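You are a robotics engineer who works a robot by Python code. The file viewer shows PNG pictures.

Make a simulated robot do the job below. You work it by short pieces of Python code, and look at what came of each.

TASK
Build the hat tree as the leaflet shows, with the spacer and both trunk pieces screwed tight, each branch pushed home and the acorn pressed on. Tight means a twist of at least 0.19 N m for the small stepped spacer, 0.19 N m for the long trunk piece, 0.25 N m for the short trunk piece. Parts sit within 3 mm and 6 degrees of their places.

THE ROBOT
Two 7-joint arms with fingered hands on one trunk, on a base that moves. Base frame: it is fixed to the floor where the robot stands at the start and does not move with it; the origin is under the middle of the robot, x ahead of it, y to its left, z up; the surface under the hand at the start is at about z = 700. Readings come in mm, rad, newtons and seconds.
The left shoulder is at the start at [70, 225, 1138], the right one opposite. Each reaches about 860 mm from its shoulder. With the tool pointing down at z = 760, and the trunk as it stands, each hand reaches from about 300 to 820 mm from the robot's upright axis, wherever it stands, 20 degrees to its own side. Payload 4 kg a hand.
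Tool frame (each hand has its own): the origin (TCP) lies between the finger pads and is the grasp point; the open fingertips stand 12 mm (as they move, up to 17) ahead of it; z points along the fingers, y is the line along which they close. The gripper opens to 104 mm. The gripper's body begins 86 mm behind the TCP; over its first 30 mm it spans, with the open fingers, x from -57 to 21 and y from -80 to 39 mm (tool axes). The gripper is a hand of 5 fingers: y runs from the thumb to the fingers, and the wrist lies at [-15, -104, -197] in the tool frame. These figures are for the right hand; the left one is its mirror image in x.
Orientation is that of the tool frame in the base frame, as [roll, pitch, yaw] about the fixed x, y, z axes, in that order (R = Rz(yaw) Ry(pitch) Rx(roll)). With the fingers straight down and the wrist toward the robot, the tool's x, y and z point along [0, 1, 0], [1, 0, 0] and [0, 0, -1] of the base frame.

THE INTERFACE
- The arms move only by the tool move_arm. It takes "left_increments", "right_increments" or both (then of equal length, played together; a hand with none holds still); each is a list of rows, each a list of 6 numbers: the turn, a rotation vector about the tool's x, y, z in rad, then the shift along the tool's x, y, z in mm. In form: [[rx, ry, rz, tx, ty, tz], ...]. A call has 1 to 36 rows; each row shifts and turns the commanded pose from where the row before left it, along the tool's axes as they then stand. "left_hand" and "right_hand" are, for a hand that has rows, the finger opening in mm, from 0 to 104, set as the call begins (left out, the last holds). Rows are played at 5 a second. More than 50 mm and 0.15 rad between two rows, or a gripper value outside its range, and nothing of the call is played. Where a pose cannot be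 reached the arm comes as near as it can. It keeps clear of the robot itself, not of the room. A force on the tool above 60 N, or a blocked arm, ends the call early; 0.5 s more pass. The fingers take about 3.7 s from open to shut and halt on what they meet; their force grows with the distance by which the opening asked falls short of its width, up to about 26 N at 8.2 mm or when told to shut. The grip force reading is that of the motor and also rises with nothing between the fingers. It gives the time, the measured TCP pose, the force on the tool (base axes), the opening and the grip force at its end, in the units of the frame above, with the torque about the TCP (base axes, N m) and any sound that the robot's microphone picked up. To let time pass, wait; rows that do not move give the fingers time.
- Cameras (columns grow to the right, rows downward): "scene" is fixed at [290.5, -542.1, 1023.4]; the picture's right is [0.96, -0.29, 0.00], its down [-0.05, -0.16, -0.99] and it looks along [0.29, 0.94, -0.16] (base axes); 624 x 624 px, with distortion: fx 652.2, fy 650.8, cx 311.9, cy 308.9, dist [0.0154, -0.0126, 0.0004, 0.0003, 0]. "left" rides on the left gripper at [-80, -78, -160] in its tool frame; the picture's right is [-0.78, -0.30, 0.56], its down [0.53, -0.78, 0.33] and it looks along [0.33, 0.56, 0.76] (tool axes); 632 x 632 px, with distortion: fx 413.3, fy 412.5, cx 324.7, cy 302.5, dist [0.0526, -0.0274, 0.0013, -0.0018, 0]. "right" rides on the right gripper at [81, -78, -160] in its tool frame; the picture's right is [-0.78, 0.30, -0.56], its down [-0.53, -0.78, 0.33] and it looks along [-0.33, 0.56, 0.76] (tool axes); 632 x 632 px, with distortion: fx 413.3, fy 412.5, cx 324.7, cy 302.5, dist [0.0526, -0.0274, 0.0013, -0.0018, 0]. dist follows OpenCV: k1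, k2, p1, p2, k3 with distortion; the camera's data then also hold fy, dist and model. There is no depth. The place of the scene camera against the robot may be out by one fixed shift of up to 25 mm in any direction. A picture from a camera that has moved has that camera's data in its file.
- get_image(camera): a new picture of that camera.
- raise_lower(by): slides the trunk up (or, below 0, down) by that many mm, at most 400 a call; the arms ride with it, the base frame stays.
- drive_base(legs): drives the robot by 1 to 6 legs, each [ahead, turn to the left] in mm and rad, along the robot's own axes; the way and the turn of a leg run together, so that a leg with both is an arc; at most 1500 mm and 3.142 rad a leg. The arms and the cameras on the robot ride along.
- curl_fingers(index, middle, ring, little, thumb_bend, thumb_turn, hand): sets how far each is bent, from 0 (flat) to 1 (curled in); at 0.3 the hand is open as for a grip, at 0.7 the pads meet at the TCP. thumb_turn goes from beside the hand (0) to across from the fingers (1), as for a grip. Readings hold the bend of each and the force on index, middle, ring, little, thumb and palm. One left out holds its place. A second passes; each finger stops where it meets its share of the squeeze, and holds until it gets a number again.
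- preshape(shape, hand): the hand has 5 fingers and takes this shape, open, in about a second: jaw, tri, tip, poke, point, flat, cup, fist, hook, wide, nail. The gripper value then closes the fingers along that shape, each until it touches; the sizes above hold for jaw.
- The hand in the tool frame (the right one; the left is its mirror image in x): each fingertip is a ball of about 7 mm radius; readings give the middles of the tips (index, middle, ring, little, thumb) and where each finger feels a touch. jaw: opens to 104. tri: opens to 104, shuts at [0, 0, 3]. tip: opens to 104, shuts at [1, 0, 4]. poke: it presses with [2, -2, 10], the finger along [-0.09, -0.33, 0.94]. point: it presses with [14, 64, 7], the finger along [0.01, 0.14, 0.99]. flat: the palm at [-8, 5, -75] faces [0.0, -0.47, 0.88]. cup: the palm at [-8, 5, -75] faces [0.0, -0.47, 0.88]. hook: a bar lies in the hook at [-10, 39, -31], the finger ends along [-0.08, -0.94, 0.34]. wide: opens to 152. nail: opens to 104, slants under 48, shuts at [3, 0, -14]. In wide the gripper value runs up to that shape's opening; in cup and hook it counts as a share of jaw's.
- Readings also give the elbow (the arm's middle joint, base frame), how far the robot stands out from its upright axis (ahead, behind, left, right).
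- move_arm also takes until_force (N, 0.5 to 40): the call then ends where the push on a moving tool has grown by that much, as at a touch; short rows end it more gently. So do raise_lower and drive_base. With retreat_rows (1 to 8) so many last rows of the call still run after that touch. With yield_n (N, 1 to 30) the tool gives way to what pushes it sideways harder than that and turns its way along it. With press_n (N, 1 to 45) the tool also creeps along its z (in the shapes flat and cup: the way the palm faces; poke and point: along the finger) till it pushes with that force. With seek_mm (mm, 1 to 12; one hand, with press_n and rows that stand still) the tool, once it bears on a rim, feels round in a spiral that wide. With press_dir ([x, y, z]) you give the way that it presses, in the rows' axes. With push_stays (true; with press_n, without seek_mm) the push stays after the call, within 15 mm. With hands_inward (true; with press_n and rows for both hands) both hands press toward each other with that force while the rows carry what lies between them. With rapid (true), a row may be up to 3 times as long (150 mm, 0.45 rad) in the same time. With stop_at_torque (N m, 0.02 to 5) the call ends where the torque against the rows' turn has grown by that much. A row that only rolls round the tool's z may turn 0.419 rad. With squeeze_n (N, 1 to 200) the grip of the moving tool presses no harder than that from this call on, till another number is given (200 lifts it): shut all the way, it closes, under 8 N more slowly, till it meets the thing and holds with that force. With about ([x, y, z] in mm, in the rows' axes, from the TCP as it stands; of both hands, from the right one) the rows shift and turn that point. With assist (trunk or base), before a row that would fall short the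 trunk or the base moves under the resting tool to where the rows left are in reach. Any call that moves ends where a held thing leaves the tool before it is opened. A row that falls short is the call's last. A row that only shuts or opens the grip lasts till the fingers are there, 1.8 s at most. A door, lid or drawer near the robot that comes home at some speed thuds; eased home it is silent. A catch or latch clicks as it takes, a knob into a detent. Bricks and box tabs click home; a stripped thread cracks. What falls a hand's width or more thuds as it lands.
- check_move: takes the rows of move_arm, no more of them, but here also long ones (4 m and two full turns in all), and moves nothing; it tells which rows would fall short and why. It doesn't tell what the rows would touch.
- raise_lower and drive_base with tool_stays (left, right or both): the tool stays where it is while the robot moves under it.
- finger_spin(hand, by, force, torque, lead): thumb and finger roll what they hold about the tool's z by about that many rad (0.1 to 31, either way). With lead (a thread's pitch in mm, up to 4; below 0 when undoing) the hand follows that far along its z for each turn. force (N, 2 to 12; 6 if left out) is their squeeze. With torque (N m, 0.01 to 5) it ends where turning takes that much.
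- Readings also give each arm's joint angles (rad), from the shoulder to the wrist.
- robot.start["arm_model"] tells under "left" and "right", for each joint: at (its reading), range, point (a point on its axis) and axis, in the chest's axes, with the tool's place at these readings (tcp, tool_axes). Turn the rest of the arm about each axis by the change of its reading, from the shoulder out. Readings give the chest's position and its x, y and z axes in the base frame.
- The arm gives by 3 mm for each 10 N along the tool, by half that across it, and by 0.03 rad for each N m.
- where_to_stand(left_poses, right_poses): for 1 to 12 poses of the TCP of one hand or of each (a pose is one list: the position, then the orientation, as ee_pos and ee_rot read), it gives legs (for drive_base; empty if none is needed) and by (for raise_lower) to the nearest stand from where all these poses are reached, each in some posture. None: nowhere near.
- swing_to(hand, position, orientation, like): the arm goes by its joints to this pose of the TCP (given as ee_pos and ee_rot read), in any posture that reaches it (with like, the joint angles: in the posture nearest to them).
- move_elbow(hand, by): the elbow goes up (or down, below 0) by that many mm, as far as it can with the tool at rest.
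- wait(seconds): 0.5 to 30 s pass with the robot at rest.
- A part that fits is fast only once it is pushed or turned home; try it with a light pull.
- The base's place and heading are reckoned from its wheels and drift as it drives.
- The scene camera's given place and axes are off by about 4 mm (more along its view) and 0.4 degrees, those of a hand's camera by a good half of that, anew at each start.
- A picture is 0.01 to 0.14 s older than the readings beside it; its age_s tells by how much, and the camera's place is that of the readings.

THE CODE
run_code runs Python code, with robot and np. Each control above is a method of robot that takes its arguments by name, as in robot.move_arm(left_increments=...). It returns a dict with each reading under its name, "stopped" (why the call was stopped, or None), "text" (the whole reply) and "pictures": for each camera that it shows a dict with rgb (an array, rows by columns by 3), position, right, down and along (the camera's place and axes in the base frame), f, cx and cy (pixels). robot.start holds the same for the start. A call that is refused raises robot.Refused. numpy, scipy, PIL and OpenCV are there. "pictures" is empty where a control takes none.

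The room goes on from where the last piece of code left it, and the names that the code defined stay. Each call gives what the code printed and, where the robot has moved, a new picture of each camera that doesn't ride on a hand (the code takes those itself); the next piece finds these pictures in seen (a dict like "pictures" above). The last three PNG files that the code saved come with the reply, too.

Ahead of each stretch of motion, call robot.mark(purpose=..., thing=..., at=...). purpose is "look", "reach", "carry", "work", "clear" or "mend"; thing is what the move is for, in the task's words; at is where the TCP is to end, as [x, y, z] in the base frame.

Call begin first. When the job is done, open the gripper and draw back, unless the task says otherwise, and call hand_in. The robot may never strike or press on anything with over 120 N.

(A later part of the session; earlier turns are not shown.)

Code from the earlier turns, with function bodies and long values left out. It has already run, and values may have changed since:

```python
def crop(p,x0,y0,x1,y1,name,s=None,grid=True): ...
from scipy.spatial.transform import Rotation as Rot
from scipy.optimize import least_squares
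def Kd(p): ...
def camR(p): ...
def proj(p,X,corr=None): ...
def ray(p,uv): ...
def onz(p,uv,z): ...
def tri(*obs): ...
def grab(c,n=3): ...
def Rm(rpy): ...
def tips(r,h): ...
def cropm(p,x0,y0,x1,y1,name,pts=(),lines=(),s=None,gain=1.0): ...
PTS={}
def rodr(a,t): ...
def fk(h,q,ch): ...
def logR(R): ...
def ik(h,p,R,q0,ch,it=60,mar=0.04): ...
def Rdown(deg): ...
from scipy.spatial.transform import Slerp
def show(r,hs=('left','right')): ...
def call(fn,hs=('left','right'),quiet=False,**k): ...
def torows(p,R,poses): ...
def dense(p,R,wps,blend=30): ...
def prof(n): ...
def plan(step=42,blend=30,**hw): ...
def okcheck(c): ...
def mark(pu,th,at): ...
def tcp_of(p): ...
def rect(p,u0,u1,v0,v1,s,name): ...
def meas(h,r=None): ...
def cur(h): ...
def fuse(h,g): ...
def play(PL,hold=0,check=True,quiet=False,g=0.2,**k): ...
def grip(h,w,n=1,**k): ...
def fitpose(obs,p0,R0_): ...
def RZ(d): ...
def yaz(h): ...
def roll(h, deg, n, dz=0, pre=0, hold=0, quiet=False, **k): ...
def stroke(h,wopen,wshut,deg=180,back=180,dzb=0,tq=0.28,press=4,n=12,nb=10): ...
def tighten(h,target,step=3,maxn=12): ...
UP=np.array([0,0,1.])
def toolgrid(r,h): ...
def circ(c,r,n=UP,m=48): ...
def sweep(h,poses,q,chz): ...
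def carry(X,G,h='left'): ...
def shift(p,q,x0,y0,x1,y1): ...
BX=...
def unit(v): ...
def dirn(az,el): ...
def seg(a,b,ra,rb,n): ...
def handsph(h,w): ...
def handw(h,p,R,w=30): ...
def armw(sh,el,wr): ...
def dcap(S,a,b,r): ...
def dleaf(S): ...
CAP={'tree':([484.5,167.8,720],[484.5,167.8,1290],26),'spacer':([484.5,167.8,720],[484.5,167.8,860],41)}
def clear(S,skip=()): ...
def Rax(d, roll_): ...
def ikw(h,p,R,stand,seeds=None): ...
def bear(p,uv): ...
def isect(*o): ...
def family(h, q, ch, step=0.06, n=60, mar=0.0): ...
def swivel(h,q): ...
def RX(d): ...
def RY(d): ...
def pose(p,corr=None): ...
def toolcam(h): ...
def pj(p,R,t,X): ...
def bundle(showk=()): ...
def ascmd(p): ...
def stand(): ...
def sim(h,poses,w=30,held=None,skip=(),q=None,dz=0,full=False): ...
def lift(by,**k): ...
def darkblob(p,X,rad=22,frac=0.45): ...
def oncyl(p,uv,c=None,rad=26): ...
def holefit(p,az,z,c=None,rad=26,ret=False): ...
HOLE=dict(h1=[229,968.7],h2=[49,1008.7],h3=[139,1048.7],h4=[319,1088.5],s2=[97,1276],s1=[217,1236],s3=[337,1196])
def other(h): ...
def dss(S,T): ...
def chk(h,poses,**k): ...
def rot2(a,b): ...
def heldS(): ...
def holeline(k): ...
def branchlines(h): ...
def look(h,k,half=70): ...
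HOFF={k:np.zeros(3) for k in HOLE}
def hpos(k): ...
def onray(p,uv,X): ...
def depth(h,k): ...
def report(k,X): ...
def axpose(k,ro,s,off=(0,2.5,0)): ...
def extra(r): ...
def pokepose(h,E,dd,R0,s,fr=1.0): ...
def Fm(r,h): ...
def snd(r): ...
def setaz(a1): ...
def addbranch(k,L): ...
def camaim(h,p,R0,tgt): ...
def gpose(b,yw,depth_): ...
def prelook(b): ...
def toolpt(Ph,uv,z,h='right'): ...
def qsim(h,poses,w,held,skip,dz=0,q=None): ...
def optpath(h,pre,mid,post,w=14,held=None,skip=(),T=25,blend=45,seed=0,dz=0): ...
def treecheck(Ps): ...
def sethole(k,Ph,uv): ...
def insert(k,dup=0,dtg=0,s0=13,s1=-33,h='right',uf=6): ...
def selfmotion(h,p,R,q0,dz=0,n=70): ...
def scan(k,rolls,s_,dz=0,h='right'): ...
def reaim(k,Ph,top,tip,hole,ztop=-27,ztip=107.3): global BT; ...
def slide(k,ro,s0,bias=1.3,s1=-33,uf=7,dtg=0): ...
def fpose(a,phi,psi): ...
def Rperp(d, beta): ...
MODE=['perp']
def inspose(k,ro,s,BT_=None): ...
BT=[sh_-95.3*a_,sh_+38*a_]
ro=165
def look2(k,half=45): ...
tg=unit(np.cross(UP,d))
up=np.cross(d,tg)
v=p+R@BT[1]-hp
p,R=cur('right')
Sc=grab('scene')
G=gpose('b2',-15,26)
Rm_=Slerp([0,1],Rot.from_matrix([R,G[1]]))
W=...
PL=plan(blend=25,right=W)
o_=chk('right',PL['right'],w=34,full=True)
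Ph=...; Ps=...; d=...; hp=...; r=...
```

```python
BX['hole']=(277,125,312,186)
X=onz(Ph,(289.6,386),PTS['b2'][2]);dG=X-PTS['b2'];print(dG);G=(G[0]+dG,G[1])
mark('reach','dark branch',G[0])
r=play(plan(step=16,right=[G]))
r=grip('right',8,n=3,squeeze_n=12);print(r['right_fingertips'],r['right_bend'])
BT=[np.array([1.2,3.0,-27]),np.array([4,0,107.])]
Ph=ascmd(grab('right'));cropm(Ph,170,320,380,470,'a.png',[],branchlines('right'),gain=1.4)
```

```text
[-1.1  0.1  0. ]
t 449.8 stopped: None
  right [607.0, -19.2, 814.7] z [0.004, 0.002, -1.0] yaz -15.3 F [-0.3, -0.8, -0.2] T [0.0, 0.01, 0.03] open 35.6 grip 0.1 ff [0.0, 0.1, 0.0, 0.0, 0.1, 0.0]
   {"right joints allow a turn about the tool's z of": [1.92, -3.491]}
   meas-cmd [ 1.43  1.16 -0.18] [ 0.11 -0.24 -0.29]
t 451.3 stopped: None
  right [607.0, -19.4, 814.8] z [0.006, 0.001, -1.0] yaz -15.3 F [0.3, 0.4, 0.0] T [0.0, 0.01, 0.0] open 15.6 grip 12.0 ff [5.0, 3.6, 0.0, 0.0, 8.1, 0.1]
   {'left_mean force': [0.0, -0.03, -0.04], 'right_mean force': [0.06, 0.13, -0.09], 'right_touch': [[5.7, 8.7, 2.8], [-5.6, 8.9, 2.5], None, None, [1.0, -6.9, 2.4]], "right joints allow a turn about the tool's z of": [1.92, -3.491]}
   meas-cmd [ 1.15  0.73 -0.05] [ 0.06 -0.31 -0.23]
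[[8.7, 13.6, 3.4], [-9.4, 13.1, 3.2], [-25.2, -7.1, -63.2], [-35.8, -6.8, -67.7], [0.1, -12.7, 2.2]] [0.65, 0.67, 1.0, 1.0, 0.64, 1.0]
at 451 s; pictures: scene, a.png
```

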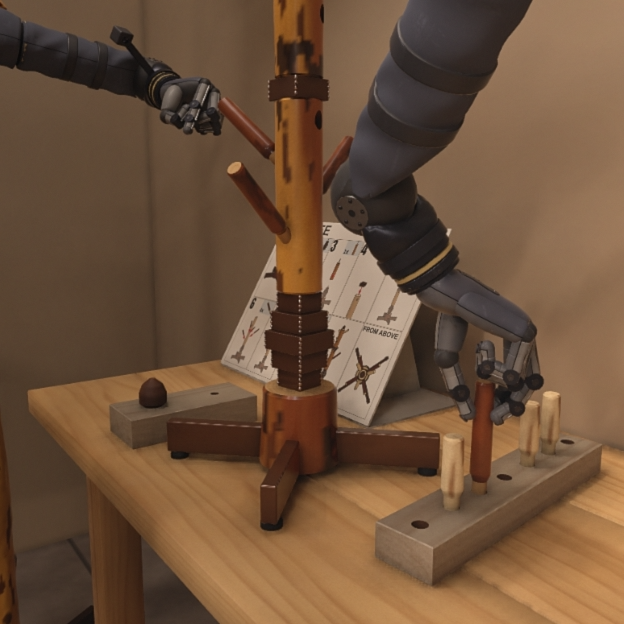

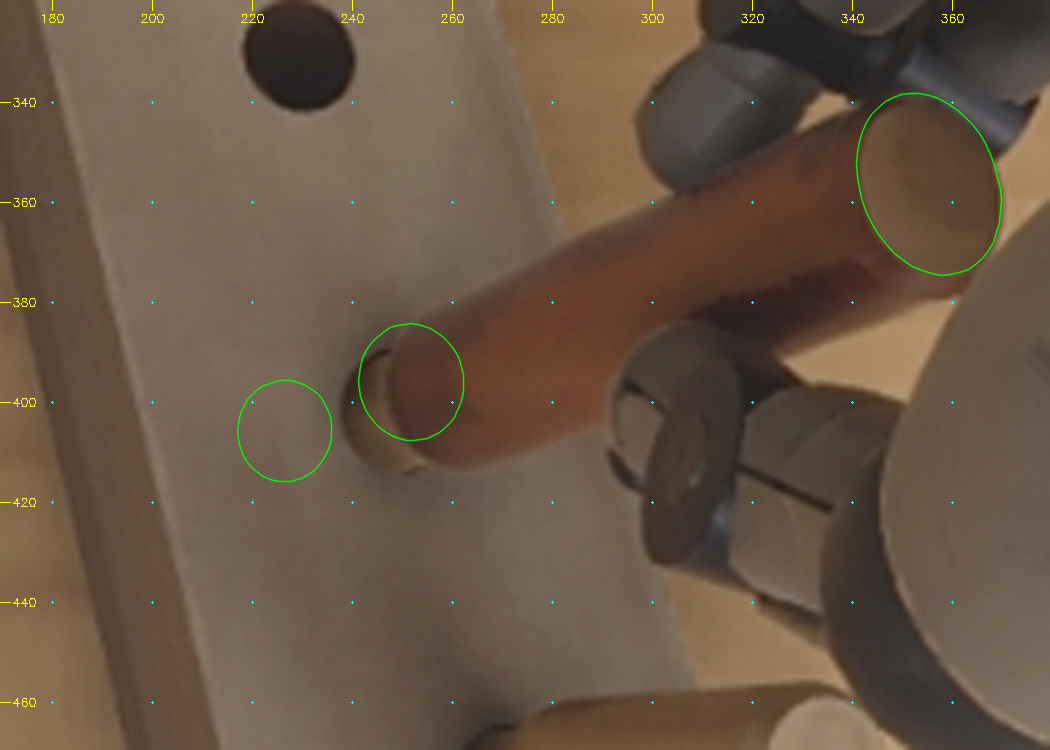

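```python
BT=[np.array([1.0,2.7,-26.5]),np.array([0,0.5,107.])];ro=65;HOFF['h4']=np.zeros(3)
CAP.pop('b2',None);p,R=cur('right')
I=inspose('h4',ro,20);I2=inspose('h4',ro,45);Rm_=Slerp([0,1],Rot.from_matrix([R,I[1]]))
W=[(p+[0,0,90],R),(p+[5,5,190],Rm_(0.3).as_matrix()),I2,I]
PL=plan(blend=30,step=36,right=W);o_=sim('right',PL['right'],w=14,held=heldS());assert min(x['arm'][0] for x in o_)>45
mark('carry','dark branch',I[0])
r=play(PL,g=0.4);print(r['right_elbow'],r['right_fingertips'])
Ph,Pg,Ps=look('right','h4',half=45);treecheck(Ps)
```

```text
right 14 rows: err 0.0 margin 0.39 hand (28, 'b1') arm (53, 'rs') held (8, 'collar') elbow [ 493. -332. 1393.] sw 96 [ 1.73  0.88 -1.73  1.95  1.64 -1.15  1.97]
t 454.5 stopped: None
  right [560.9, 72.3, 1175.1] z [-0.45, 0.582, -0.677] yaz -16.6 F [-0.1, 0.0, -0.2] T [-0.01, 0.0, 0.01] open 15.0 grip 12.5 ff [6.1, 4.0, 0.0, 0.1, 8.9, 0.0]
   {'right_touch': [[6.7, 8.7, 2.7], [-6.0, 8.9, 3.0], None, None, [-0.2, -6.3, 1.7]], "right joints allow a turn about the tool's z of": [1.92, -4.363]}
   meas-cmd [ 1.69 -0.88  0.37] [ 0.14 -0.12 -0.34]
[491.6, -337.9, 1390.1] [[8.9, 12.8, 2.8], [-9.4, 13.1, 3.2], [-25.8, -4.2, -64.9], [-37.0, -4.3, -71.8], [0.1, -12.7, 2.2]]
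{'foot': ([-0.01, -0.02], 0.997), 'hub': ([-0.01, -0.04], 0.998), 'spedge': ([0.06, 0.03], 0.997), 'hole': ([0.0, 0.09], 0.991), 'shortpat': ([0.04, 0.17], 0.992)}
at 455 s; pictures: scene, a.png, b.png, c.png
```

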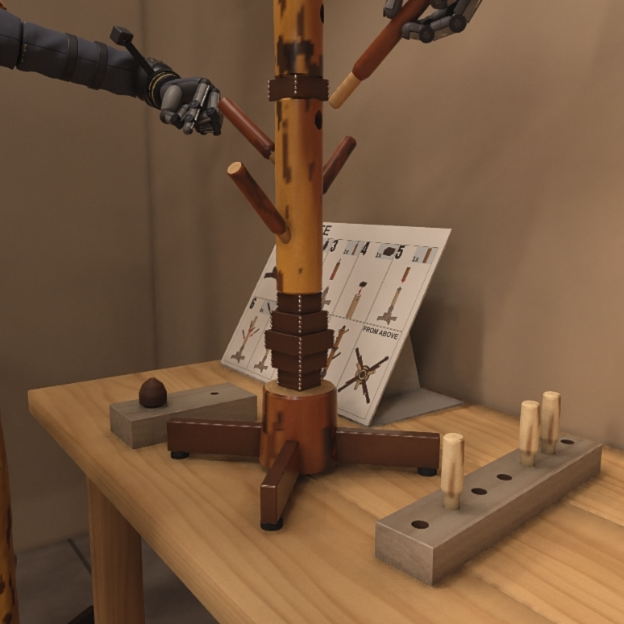

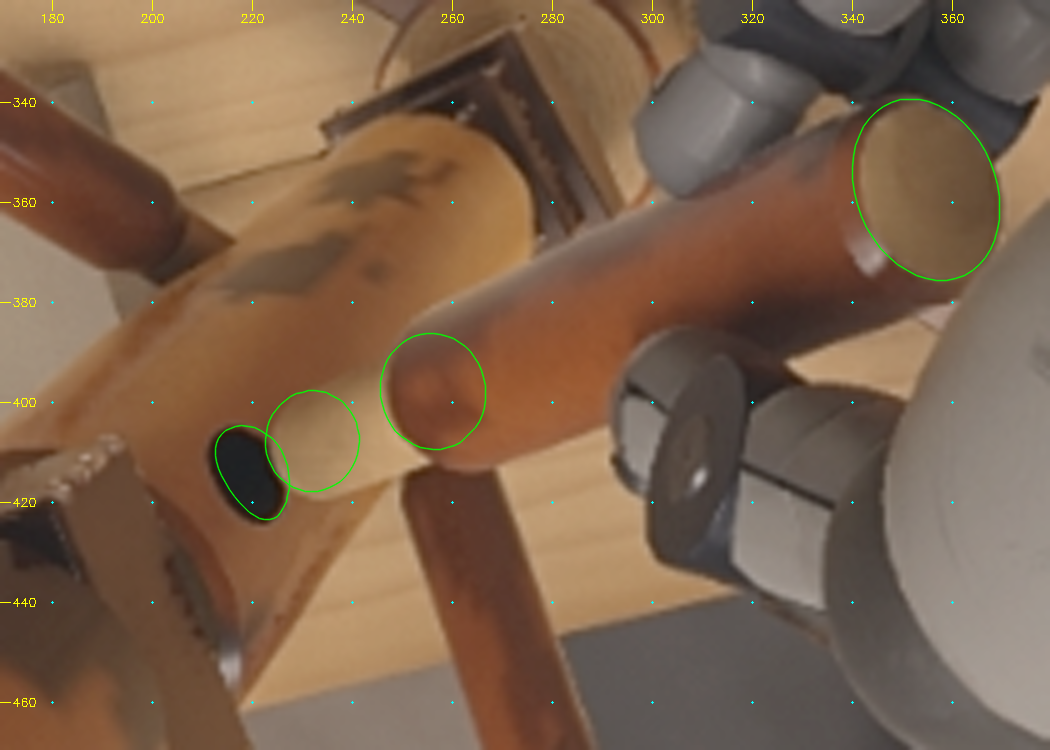

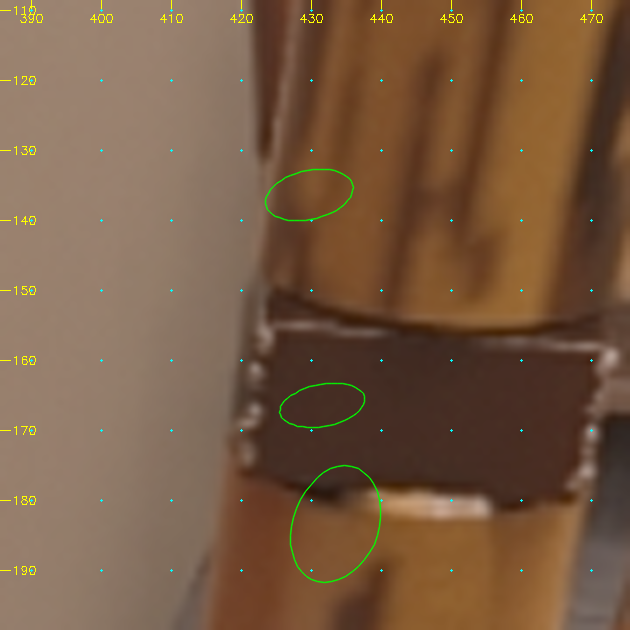

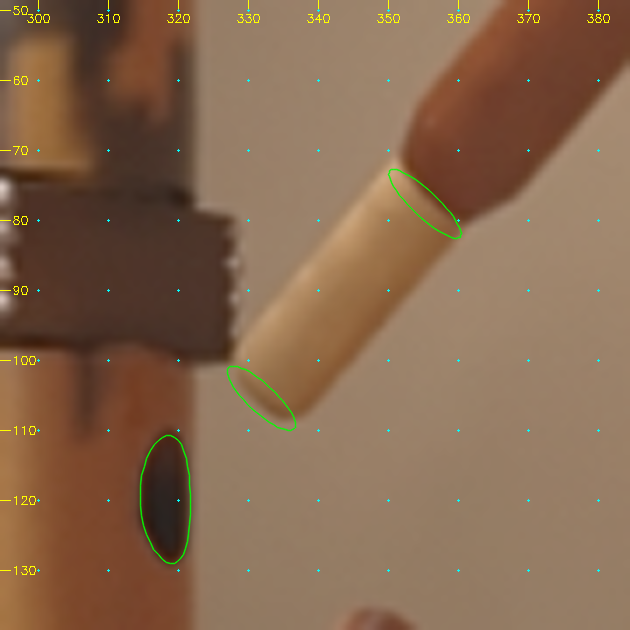

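```python
def reaim2(k,Ph,top,tip,hole,ext=(),ztop=-26.5,ztip=107):
    global BT
    BT=[toolpt(Ph,top,ztop),toolpt(Ph,tip,ztip)];HOFF[k]=np.zeros(3);hp,d=hpos(k);p,R=cur('right');T=p+R@BT[1]
    f=lambda e:np.concatenate([(proj(Ph,hp-e)-hole)/0.4,e/1.3]+[(proj(P_,T+e)-uv)/0.5 for P_,uv in ext])
    e=least_squares(f,np.zeros(3)).x;HOFF[k]=-e;hp,d=hpos(k);tg=unit(np.cross(UP,d));up=np.cross(d,tg);v=T-hp;a=unit(R@(BT[0]-BT[1]))
    print(BT,'err',e,'tip s %.1f up %.1f tg %.1f; lean up %.1f tg %.1f'%(v@d,v@up,v@tg,np.degrees(a@up),np.degrees(a@tg)));return v@d
s0=reaim2('h4',Ph,(355,357.5),(233,409),(219.2,414.8),[(Ps,(332.8,104))])
r,s=slide('h4',ro,s0,uf=6);print(r['right_fingertips'])
Ph,Pg,Ps=look('right','h4',half=45);treecheck(Ps)
```

```text
[array([  0.91,   2.54, -26.5 ]), array([ -1.05,  -0.05, 107.  ])] err [ 1.42 -1.21  0.79] tip s 22.5 up -0.9 tg -0.3; lean up 0.0 tg 0.3
stopped in row 18 (right hand): the force on the tool changed by as much as was asked; the commanded pose now lies on the row's line, as far along as the tool got []
  tip s -28.8 lat [ 1.06  0.26 -0.52] F along -1.0 F lat [-0.32 -0.29 -0.02] []
[[7.9, 12.8, 2.9], [-8.1, 13.0, 3.0], [-25.8, -4.2, -64.9], [-37.0, -4.3, -71.8], [0.1, -12.7, 2.2]]
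{'foot': ([-0.01, -0.02], 0.997), 'hub': ([-0.01, -0.06], 0.998), 'spedge': ([0.06, 0.03], 0.998), 'hole': ([0.02, 0.07], 0.991), 'shortpat': ([0.11, 0.28], 0.985)}
at 459 s; pictures: scene, a.png, b.png, c.png
```

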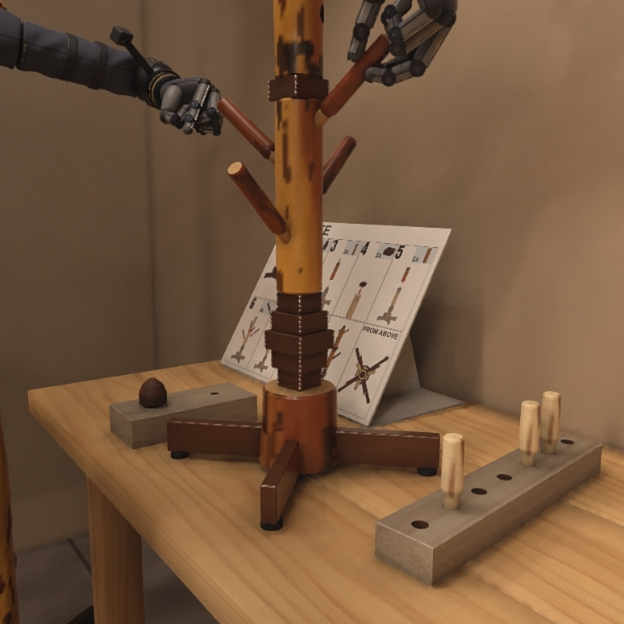

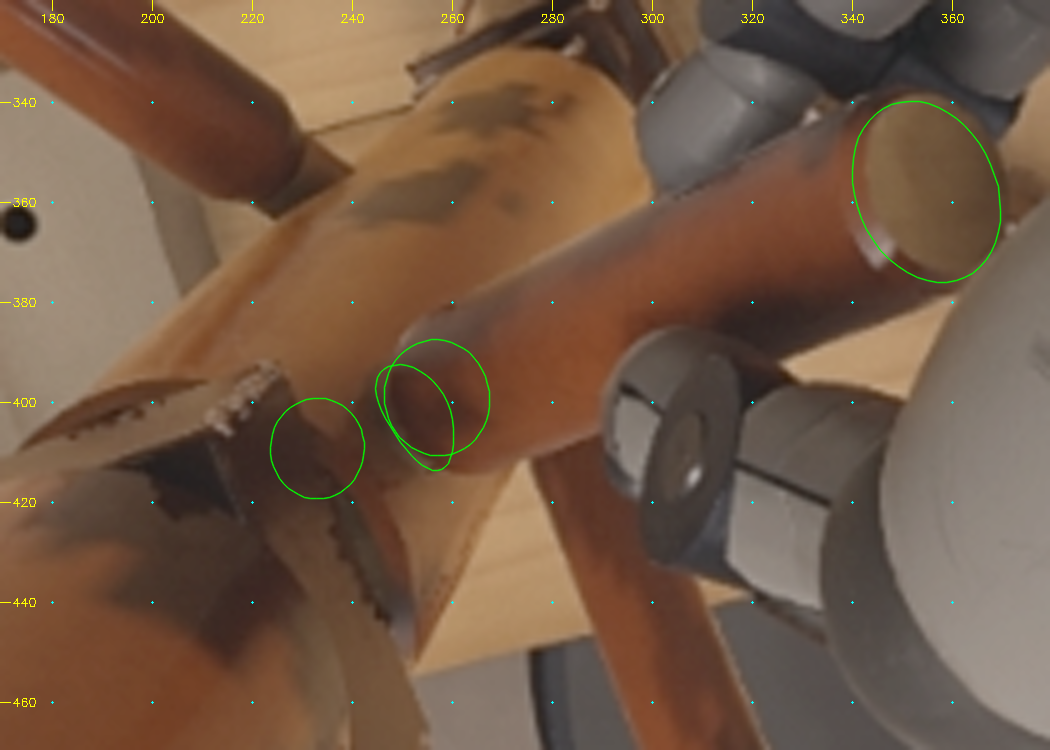

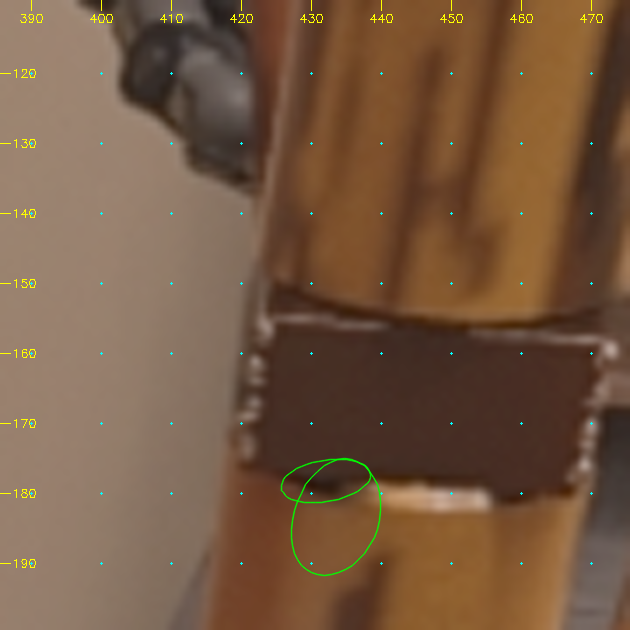

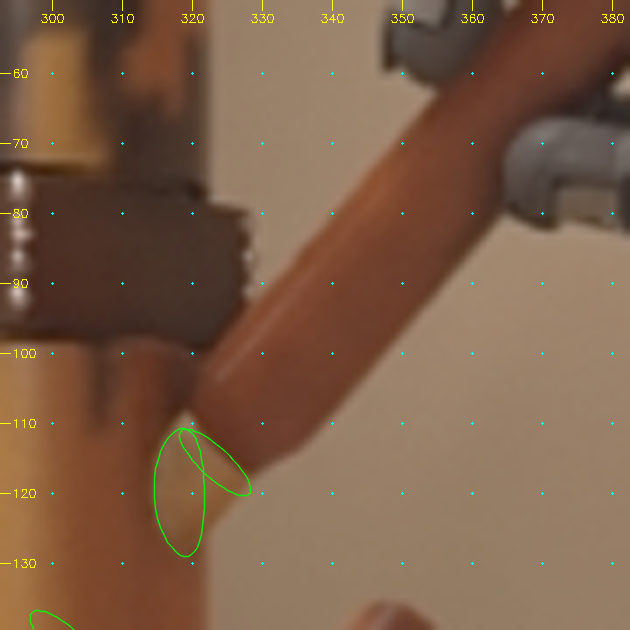

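```python
hp,d=hpos('h4');p,R=cur('right')
r=play({'right':[(p-3*d,R)]},hold=2,check=False,quiet=True,g=0);depth('right','h4')
mark('clear','dark branch',p+50*d)
r=grip('right',33,quiet=True);fuse('right',0.5);show(r,('right',))
HOFF['h4']=np.zeros(3);addbranch('h4',106);HOLE.update(s2=[88.8,1276],s1=[208.8,1236],s3=[328.8,1196])
Sc=grab('scene');print(shift(Ps,Sc,315,95,340,128));print(holefit(Sc,*HOLE['s3'])[:2])
scan('s3',range(-30,91,30),75);scan('s1',range(60,181,30),85);scan('s2',range(75,151,15),85);scan('s2',range(75,151,15),85,dz=75)
```

```text
tip s -28.8 lat [ 0.48 -1.14 -1.32] F along 2.0 F lat [-0.04  0.01  0.04] []
t 460.7 stopped: None
  right [535.2, 104.0, 1140.6] z [-0.452, 0.58, -0.677] yaz -16.4 F [-0.6, 0.2, 0.3] T [0.04, -0.03, 0.02] open 34.0 grip 0.1 ff [0.0, 0.0, 0.1, 0.0, 0.0, 0.0]
   {'left_mean force': [-0.11, -0.21, 0.02], 'right_mean force': [0.39, -0.68, 0.45], "right joints allow a turn about the tool's z of": [1.92, -1.047]}
(array([0.32, 1.1 ]), 0.992)
az 324.1 z 1195.0 w 10.1 h 15.8 el 50.5
(np.float64(324.12839777514364), np.float64(1194.9741257509804))
s3 -30 sw [0, 15, 30, 45, 60, 75, 120] best 0.72 sw 51 [ 0.98  0.61 -0.72  1.51  2.1  -1.29 -0.27] el [ 485. -267. 1216.] wr [ 674.  -48. 1329.] (77, 'rsb')
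s3 0 sw [0, 15, 30, 45, 60, 75, 90, 105] best 0.82 sw 59 [ 1.09  0.72 -0.84  1.7   1.86 -1.18  0.39] el [ 489. -297. 1249.] wr [ 634.  -48. 1367.] (52, 'rsb')
s3 30 sw [15, 30, 45, 60, 75, 90, 105, 120] best 0.75 sw 71 [ 1.35  0.76 -1.12  1.77  1.73 -1.23  1.02] el [ 504. -301. 1311.] wr [ 605.  -23. 1408.] (74, 'rs')
s3 60 sw [45, 60, 75, 90, 105, 120, 135] best 0.81 sw 99 [ 1.89  0.68 -1.75  1.7   1.97 -1.2   1.46] el [ 506. -276. 1438.] wr [ 597.   21. 1441.] (94, 'rs')
s3 90 sw [60, 75, 90, 105, 120, 135] best 0.60 sw 111 [ 2.03  0.48 -1.95  1.52  2.18 -1.41  1.79] el [ 503. -217. 1486.] wr [ 611.   72. 1458.] (149, 'rs')
s1 60 sw [90, 105, 120, 135, 150, 165] best 0.43 sw 128 [ 2.33  0.13 -1.7   2.09  2.01 -1.55 -1.88] el [ 436. -122. 1582.] wr [ 296.  139. 1488.] (205, 'tree')
s1 90 sw [75, 90, 105, 120, 135, 150] best 0.37 sw 101 [ 1.97  0.31 -1.4   2.14  1.86 -1.62 -1.44] el [ 504. -159. 1486.] wr [ 334.  101. 1504.] (197, 'tree')
s1 120 sw [60, 75, 90, 105, 120, 135, 150] best 0.26 sw 74 [ 1.58  0.37 -1.03  2.25  1.62 -1.72 -1.04] el [ 530. -173. 1370.] wr [ 357.   50. 1499.] (183, 'rs')
s1 150 sw [45, 60, 75, 90, 105, 120, 135, 150] best 0.10 sw 46 [ 1.17  0.25 -0.67  2.41  1.29 -1.89 -0.73] el [ 509. -146. 1245.] wr [ 358.   -0. 1474.] (182, 'tree')
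s1 180 -
s2 75 -
s2 90 -
s2 105 -
s2 120 -
s2 135 -
s2 150 -
s2 75 -
s2 90 sw [90, 105, 120] best 0.11 sw 98 [ 1.81 -0.29 -1.57  0.81  1.77 -1.87 -0.1 ] el [ 447.   27. 1507.] wr [ 503.  330. 1544.] (158, 'tree')
s2 105 sw [90, 105, 120] best 0.13 sw 99 [ 1.82 -0.27 -1.56  0.93  1.64 -1.87  0.16] el [ 449.   23. 1511.] wr [ 475.  331. 1544.] (162, 'tree')
s2 120 sw [90, 105, 120] best 0.11 sw 104 [ 1.86 -0.29 -1.63  0.99  1.58 -1.87  0.41] el [ 443.   26. 1521.] wr [ 448.  336. 1539.] (168, 'tree')
s2 135 -
s2 150 -
at 461 s; pictures: scene
```

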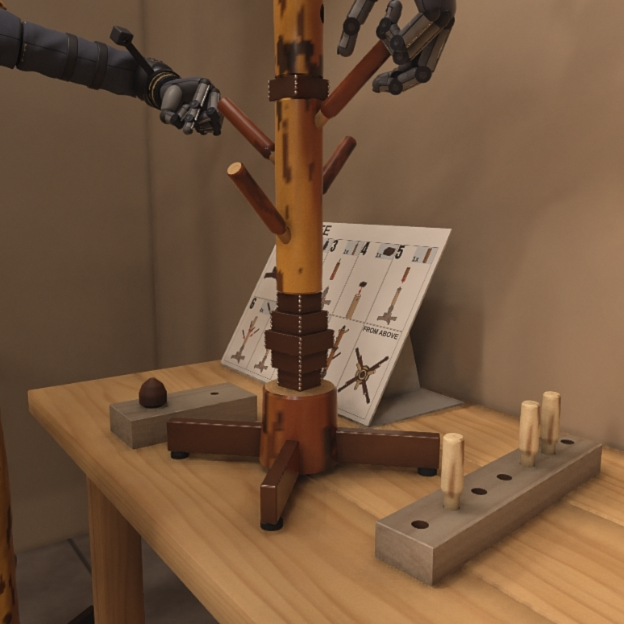

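```python
OFFG=np.array([0.3,1.5,0]);TH='light branch'
for b in ('b5','b4'): print(b,[(yw,clear(handw('right',*gpose(b,yw,20),33),skip=(b,))) for yw in range(-45,100,15)])
p,R=cur('right')
G=gpose('b5',-28,20);Rm_=Slerp([0,1],Rot.from_matrix([R,G[1]]))
W=optpath('right',[(p+55*d,R)],[(np.array([680,0,1130.]),Rm_(0.35).as_matrix())],[(G[0]+[0,0,90],Rm_(0.95).as_matrix()),(G[0]+[0,0,50],G[1])],w=33,skip=('b5','b4'),T=12,blend=30)
PL=plan(blend=30,right=W);o_=chk('right',PL['right']+[(G[0]+[0,0,25],G[1]),G],w=33,full=True)
```

```text
b5 [(-45, (12, 'b4')), (-30, (17, 'b4')), (-15, (11, 'b4')), (0, (2, 'b4')), (15, (-5, 'b4')), (30, (-7, 'b4')), (45, (-2, 'b4')), (60, (6, 'b4')), (75, (14, 'b4')), (90, (23, 'b4'))]
b4 [(-45, (18, 'b5')), (-30, (11, 'b5')), (-15, (2, 'b5')), (0, (-6, 'b5')), (15, (-8, 'b5')), (30, (-10, 'b5')), (45, (-13, 'b5')), (60, (-3, 'b5')), (75, (2, 'b5')), (90, (6, 'b5'))]
opt 537 1659 1472 [array([ 647.,   13., 1208.])]
[ 543.04   94.77 1150.87] e0 m0.55 (5, 'h4') (64, 'rs') (999, '') [ 501. -314. 1384.] [ 1.7   0.81 -1.75  1.97  1.57 -1.1   2.06]
[ 560.78   75.66 1170.94] e0 m0.60 (13, 'h4') (58, 'rs') (999, '') [ 494. -328. 1390.] [ 1.73  0.86 -1.73  1.92  1.66 -1.15  1.94]
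[ 590.25   52.41 1187.25] e0 m0.75 (43, 'h4') (59, 'rs') (999, '') [ 493. -328. 1394.] [ 1.74  0.86 -1.71  1.75  1.82 -1.26  1.71]
[ 623.15   29.46 1199.41] e0 m0.59 (82, 'h4') (67, 'rs') (999, '') [ 501. -311. 1396.] [ 1.74  0.8  -1.7   1.5   1.95 -1.42  1.46]
[ 647.78   16.1  1192.63] e0 m0.51 (102, 'h4') (79, 'rs') (999, '') [ 509. -292. 1394.] [ 1.72  0.74 -1.71  1.33  1.96 -1.5   1.33]
[ 659.69   17.47 1156.74] e0 m0.58 (97, 'h4') (84, 'rs') (999, '') [ 512. -285. 1387.] [ 1.7   0.72 -1.75  1.35  1.86 -1.43  1.35]
[ 669.56   21.22 1116.17] e0 m0.67 (104, 'h4') (89, 'rs') (999, '') [ 515. -276. 1379.] [ 1.67  0.69 -1.81  1.37  1.74 -1.33  1.42]
[ 679.43   24.97 1075.6 ] e0 m0.70 (117, 'h4') (99, 'rs') (999, '') [ 519. -264. 1369.] [ 1.63  0.65 -1.87  1.39  1.61 -1.25  1.51]
[ 689.29   28.71 1035.03] e0 m0.64 (122, 'h4') (113, 'rs') (999, '') [ 523. -248. 1357.] [ 1.59  0.6  -1.93  1.38  1.48 -1.18  1.61]
[699.16  32.46 994.47] e0 m0.57 (94, 'h4') (97, 'h4') (999, '') [ 527. -227. 1342.] [ 1.55  0.54 -1.99  1.35  1.34 -1.12  1.73]
[709.03  36.21 953.9 ] e0 m0.51 (65, 'h4') (68, 'h4') (999, '') [ 528. -202. 1323.] [ 1.49  0.46 -2.05  1.28  1.21 -1.08  1.85]
[718.9   39.95 913.33] e0 m0.46 (54, 'h4') (52, 'h4') (999, '') [ 525. -173. 1298.] [ 1.41  0.36 -2.11  1.18  1.08 -1.06  1.96]
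[727.    43.03 872.52] e0 m0.41 (57, 'b5') (46, 'h4') (999, '') [ 516. -142. 1267.] [ 1.32  0.26 -2.15  1.03  0.99 -1.04  2.04]
[729.21  43.87 843.48] e0 m0.39 (31, 'b5') (49, 'h4') (999, '') [ 505. -123. 1243.] [ 1.25  0.19 -2.17  0.9   0.96 -1.01  2.05]
[729.21  43.87 830.9 ] e0 m0.39 (21, 'b5') (50, 'h4') (999, '') [ 499. -115. 1232.] [ 1.21  0.16 -2.18  0.84  0.95 -1.    2.05]
[729.21  43.87 805.9 ] e0 m0.39 (6, 'b5') (58, 'h4') (999, '') [ 485. -101. 1210.] [ 1.14  0.11 -2.18  0.7   0.96 -0.95  2.01]
[729.21  43.87 780.9 ] e0 m0.40 (6, 'b5') (64, 'h4') (999, '') [ 465.  -83. 1184.] [ 1.05  0.04 -2.17  0.51  0.98 -0.88  1.94]
right 17 rows: err 0.0 margin 0.39 hand (5, 'h4') arm (46, 'h4') held (999, '') elbow [ 465.  -83. 1184.] sw 118 [ 1.05  0.04 -2.17  0.51  0.98 -0.88  1.94]
  other arm 350
   every row is in reach
at 461 s; pictures: scene
```

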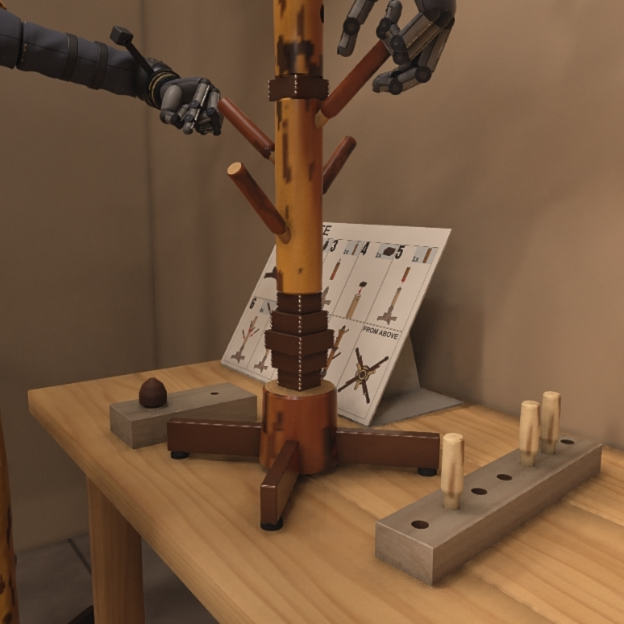

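```python
mark('reach','light branch',G[0])
r=play(PL,g=0.5);print(r['right_elbow'],r['right_joint angles'],r['chest position'])
Ph,Ps=prelook('b5');treecheck(Ps)
```

```text
t 464.2 stopped: None
  right [728.4, 44.8, 830.6] z [-0.0, 0.005, -1.0] yaz -27.8 F [0.0, 0.3, -0.9] T [0.04, -0.04, 0.01] open 33.9 grip 0.1 ff [0.1, 0.1, 0.1, 0.1, 0.0, 0.0]
   {"right joints allow a turn about the tool's z of": [0.349, -1.92]}
   meas-cmd [-0.81  0.93 -0.3 ] [0.27 0.02 0.17]
[497.6, -120.6, 1226.2] [1.18, 0.185, -2.091, 0.848, 0.874, -1.028, 2.03] [59.7, 9.6, 1357.6]
[290.41 383.83]
[550.65 393.09]
{'foot': ([0.01, -0.0], 0.997), 'hub': ([-0.02, -0.06], 0.997), 'spedge': ([0.02, 0.03], 0.997), 'hole': ([-0.01, 0.08], 0.983), 'shortpat': ([0.01, 0.07], 0.987)}
at 464 s; pictures: scene, a.png, b.png
```

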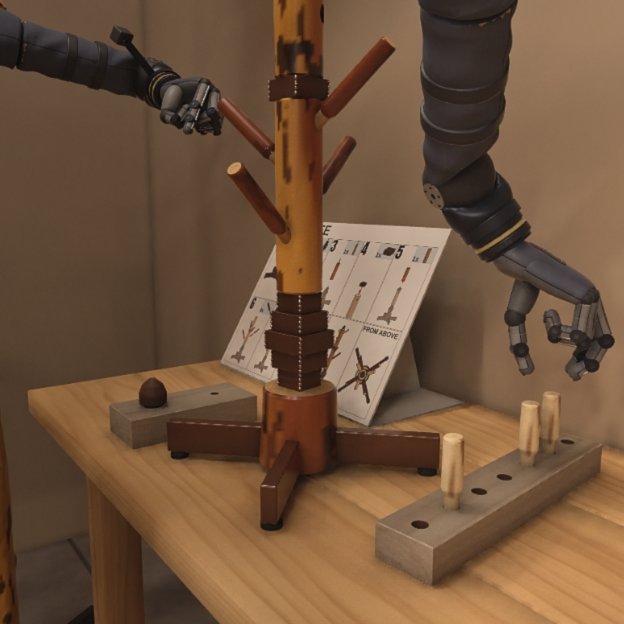

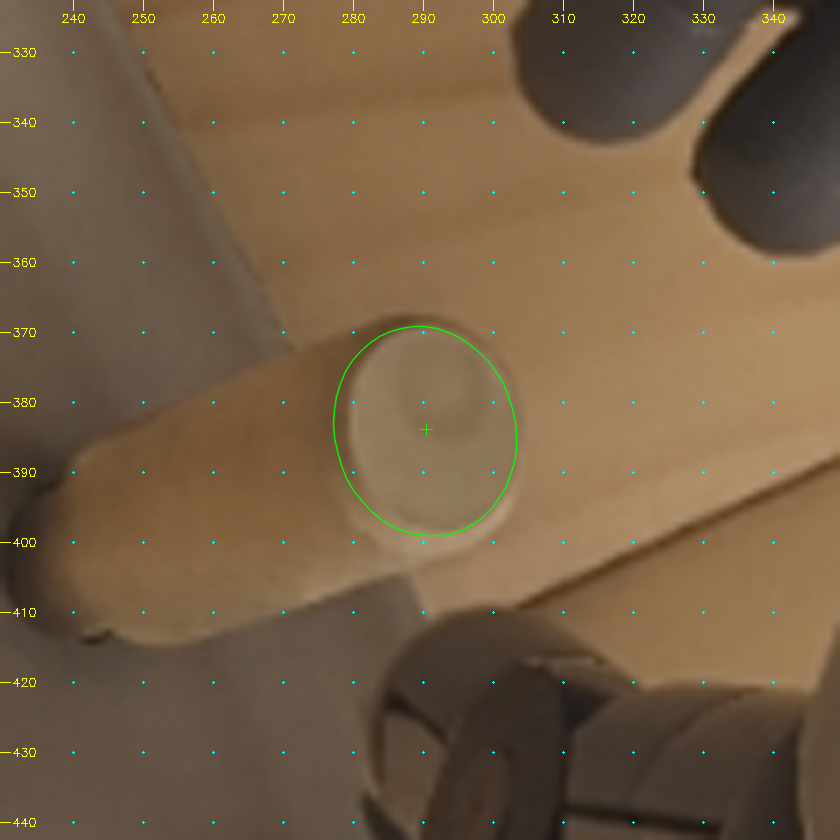

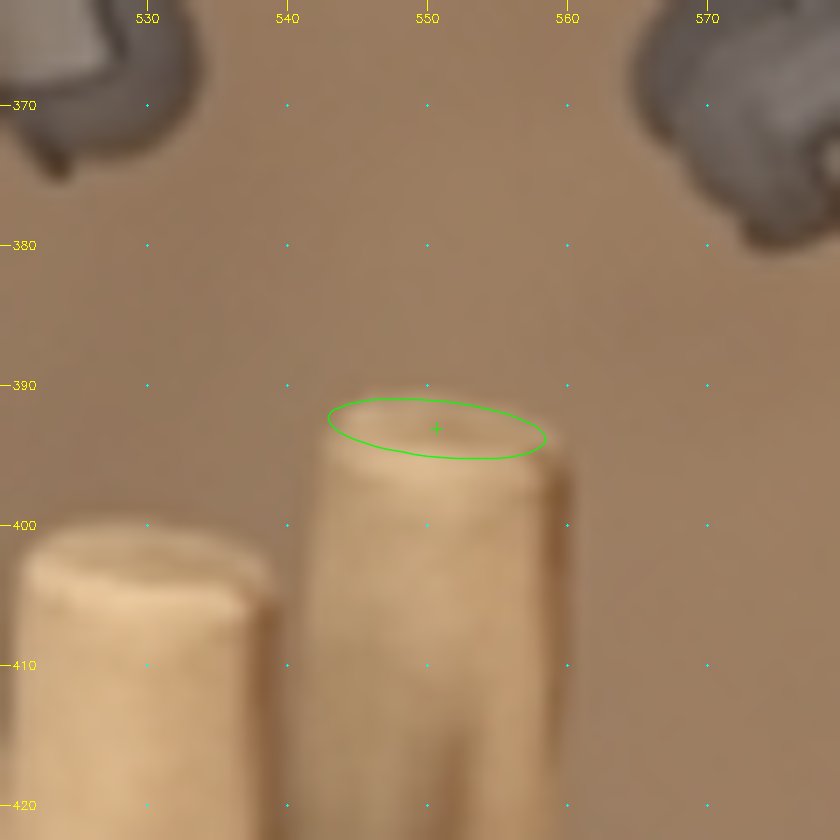

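```python
X=onz(Ph,(291.2,383.6),PTS['b5'][2]);dG=X-PTS['b5'];print(dG);G=(G[0]+dG,G[1])
BT=[np.array([0.8,2.6,-20.3]),np.array([0,0.8,73.])];ro=45
I=inspose('s3',ro,20);I2=inspose('s3',ro,45);Rm_=Slerp([0,1],Rot.from_matrix([G[1],I[1]]))
WC=optpath('right',[(G[0]+[0,0,75],G[1])],[(np.array([680,40,1050.]),Rm_(0.5).as_matrix()),(np.array([630,70,1230.]),Rm_(0.9).as_matrix())],[I2,I],w=15,held=heldS(),skip=('b5',),T=20,blend=30)
PLr=plan(blend=30,right=WC);o_=chk('right',PLr['right']+[inspose('s3',ro,s) for s in (0,-30)],w=15,held=heldS(),skip=('b5',),full=True);print(clear(handw('right',*inspose('s3',ro,-30),32)))
```

```text
[ 0.12 -0.48  0.  ]
opt 581 1452 1105 [array([772.,  43., 936.]), array([ 651.,   88., 1234.])]
[729.76  43.75 847.23] e0 m0.48 (44, 'b4') (50, 'h4') (27, 'b4') [ 504. -130. 1236.] [ 1.22  0.22 -2.09  0.92  0.88 -1.06  2.03]
[741.27  43.16 877.69] e0 m0.51 (73, 'h4') (55, 'h4') (42, 'b4') [ 514. -153. 1258.] [ 1.29  0.29 -2.06  1.02  0.9  -1.04  2.02]
[760.07  42.84 914.5 ] e0 m0.56 (80, 'h4') (76, 'h4') (75, 'b4') [ 521. -182. 1280.] [ 1.35  0.39 -2.01  1.09  0.96 -0.97  1.97]
[763.82  45.26 951.88] e0 m0.59 (90, 'h4') (93, 'h4') (104, 'b4') [ 525. -207. 1301.] [ 1.41  0.47 -1.97  1.18  1.02 -0.93  1.89]
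[749.92  50.83 989.99] e0 m0.62 (96, 'h4') (99, 'h4') (130, 'b4') [ 525. -230. 1324.] [ 1.48  0.54 -1.95  1.3   1.09 -0.94  1.8 ]
[ 734.39   56.69 1028.16] e0 m0.65 (111, 'h4') (112, 'rs') (155, 'wall') [ 523. -248. 1343.] [ 1.54  0.6  -1.92  1.4   1.18 -0.95  1.7 ]
[ 718.86   62.55 1066.34] e0 m0.69 (125, 'h4') (99, 'rs') (166, 'wall') [ 520. -264. 1360.] [ 1.6   0.65 -1.88  1.47  1.29 -0.97  1.58]
[ 703.33   68.41 1104.52] e0 m0.73 (116, 'h4') (90, 'rs') (147, 'h4') [ 516. -275. 1374.] [ 1.65  0.69 -1.84  1.51  1.4  -1.    1.47]
[ 687.79   74.27 1142.69] e0 m0.78 (104, 'h4') (84, 'rs') (115, 'h4') [ 513. -284. 1386.] [ 1.7   0.71 -1.79  1.54  1.51 -1.04  1.35]
[ 672.26   80.13 1180.87] e0 m0.83 (95, 'h4') (81, 'rs') (86, 'h4') [ 510. -289. 1397.] [ 1.74  0.73 -1.74  1.55  1.63 -1.09  1.25]
[ 655.71   86.15 1218.13] e0 m0.86 (96, 'h4') (80, 'rs') (62, 'h4') [ 508. -291. 1406.] [ 1.77  0.73 -1.68  1.54  1.74 -1.15  1.16]
[ 629.2    93.77 1246.47] e0 m0.83 (98, 'h4') (77, 'rs') (49, 'h4') [ 505. -296. 1411.] [ 1.79  0.75 -1.64  1.57  1.83 -1.18  1.13]
[ 594.94  103.07 1264.97] e0 m0.83 (83, 'tree') (73, 'rs') (45, 'tree') [ 503. -302. 1410.] [ 1.79  0.77 -1.6   1.64  1.91 -1.18  1.16]
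[ 572.6   111.11 1267.4 ] e0 m0.82 (61, 'tree') (72, 'rs') (20, 'tree') [ 502. -304. 1408.] [ 1.78  0.78 -1.59  1.7   1.94 -1.16  1.19]
[ 564.66  115.92 1259.04] e0 m0.79 (52, 'tree') (72, 'rs') (11, 'tree') [ 503. -304. 1406.] [ 1.77  0.78 -1.6   1.73  1.92 -1.13  1.22]
[ 551.94  123.61 1245.66] e0 m0.74 (37, 'tree') (73, 'rs') (-4, 'tree') [ 504. -301. 1403.] [ 1.76  0.77 -1.61  1.77  1.88 -1.09  1.27]
[ 532.87  135.16 1225.58] e0 m0.68 (15, 'tree') (76, 'rs') (-27, 'tree') [ 507. -296. 1398.] [ 1.74  0.75 -1.64  1.84  1.82 -1.03  1.34]
right 17 rows: err 0.0 margin 0.48 hand (15, 'tree') arm (50, 'h4') held (-27, 'tree') elbow [ 507. -296. 1398.] sw 94 [ 1.74  0.75 -1.64  1.84  1.82 -1.03  1.34]
  other arm 325
   every row is in reach
(13, 'tree')
at 464 s; pictures: scene
```

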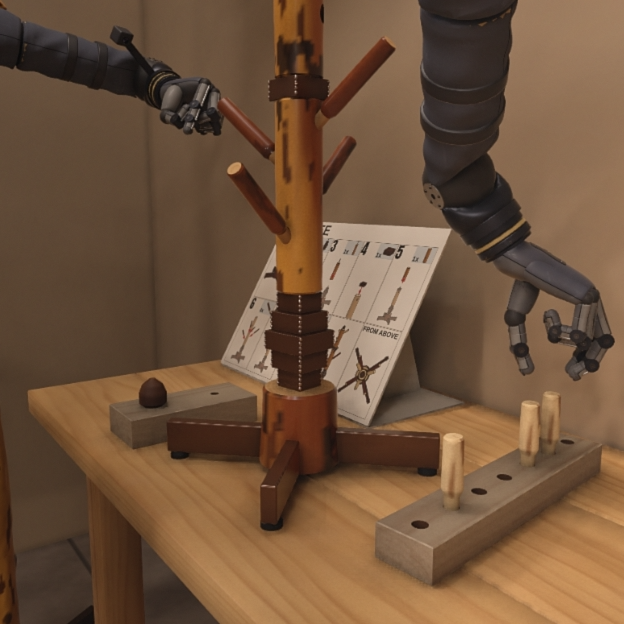

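```python
def pick(b,G):
    mark('reach',TH,G[0])
    r=play(plan(step=16,right=[G]))
    r=grip('right',8,n=3,squeeze_n=12);print(r['right_fingertips'])
    assert r['right_opening']>12.5 and r['right_grip_force']>6
    CAP.pop(b,None)
pick('b5',G)
PL=plan(blend=30,step=40,right=WC)
mark('carry',TH,I[0])
r=play(PL,g=0.4);print(r['right_elbow'],r['right_fingertips'])
Ph,Pg,Ps=look('right','s3',half=45);treecheck(Ps)
```

```text
t 465.7 stopped: None
  right [729.5, 43.7, 782.4] z [0.001, 0.004, -1.0] yaz -27.8 F [-1.6, -0.1, -0.3] T [0.0, 0.03, 0.02] open 33.9 grip 0.1 ff [0.0, 0.1, 0.0, 0.1, 0.0, 0.0]
   {"right joints allow a turn about the tool's z of": [0.175, -1.571]}
   meas-cmd [0.17 0.31 1.5 ] [ 0.22 -0.08  0.17]
t 467.0 stopped: None
  right [729.5, 43.8, 782.5] z [0.001, 0.004, -1.0] yaz -27.8 F [1.0, 0.1, 0.4] T [0.0, 0.03, 0.0] open 15.7 grip 12.3 ff [3.8, 4.8, 0.0, 0.1, 8.5, 0.0]
   {'left_mean force': [-0.07, 0.03, 0.09], 'right_mean force': [0.09, 0.05, 0.09], 'right_touch': [[5.1, 9.5, 3.3], [-5.7, 8.5, 3.4], None, None, [-0.1, -6.8, 2.1]], "right joints allow a turn about the tool's z of": [0.175, -1.571]}
   meas-cmd [0.13 0.35 1.3 ] [ 0.17 -0.06  0.13]
[[8.6, 13.3, 2.6], [-8.6, 12.8, 3.1], [-24.8, -6.3, -63.1], [-36.5, -7.7, -67.3], [0.7, -12.7, 1.7]]
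t 470.9 stopped: None
  right [564.4, 116.1, 1258.7] z [-0.62, 0.403, -0.674] yaz 23.9 F [-0.1, 0.0, -0.5] T [0.02, -0.02, 0.0] open 15.3 grip 11.6 ff [3.8, 4.7, 0.1, 0.0, 8.5, 0.0]
   {'right_touch': [[5.7, 9.4, 3.0], [-5.9, 9.7, 2.6], None, None, [0.7, -6.6, 2.2]], "right joints allow a turn about the tool's z of": [1.92, -2.618]}
   meas-cmd [-0.26  0.18 -0.34] [-0.01  0.09 -0.33]
[505.5, -303.7, 1400.4] [[8.6, 13.3, 2.6], [-8.6, 12.8, 3.1], [-25.1, -5.3, -65.7], [-37.2, -5.9, -70.6], [0.7, -12.7, 1.7]]
{'foot': ([-0.03, -0.02], 0.997), 'hub': ([-0.02, -0.03], 0.998), 'spedge': ([0.03, 0.02], 0.997), 'hole': ([0.02, 0.04], 0.993), 'shortpat': ([0.12, 0.22], 0.99)}
at 471 s; pictures: scene, a.png, b.png, c.png
```

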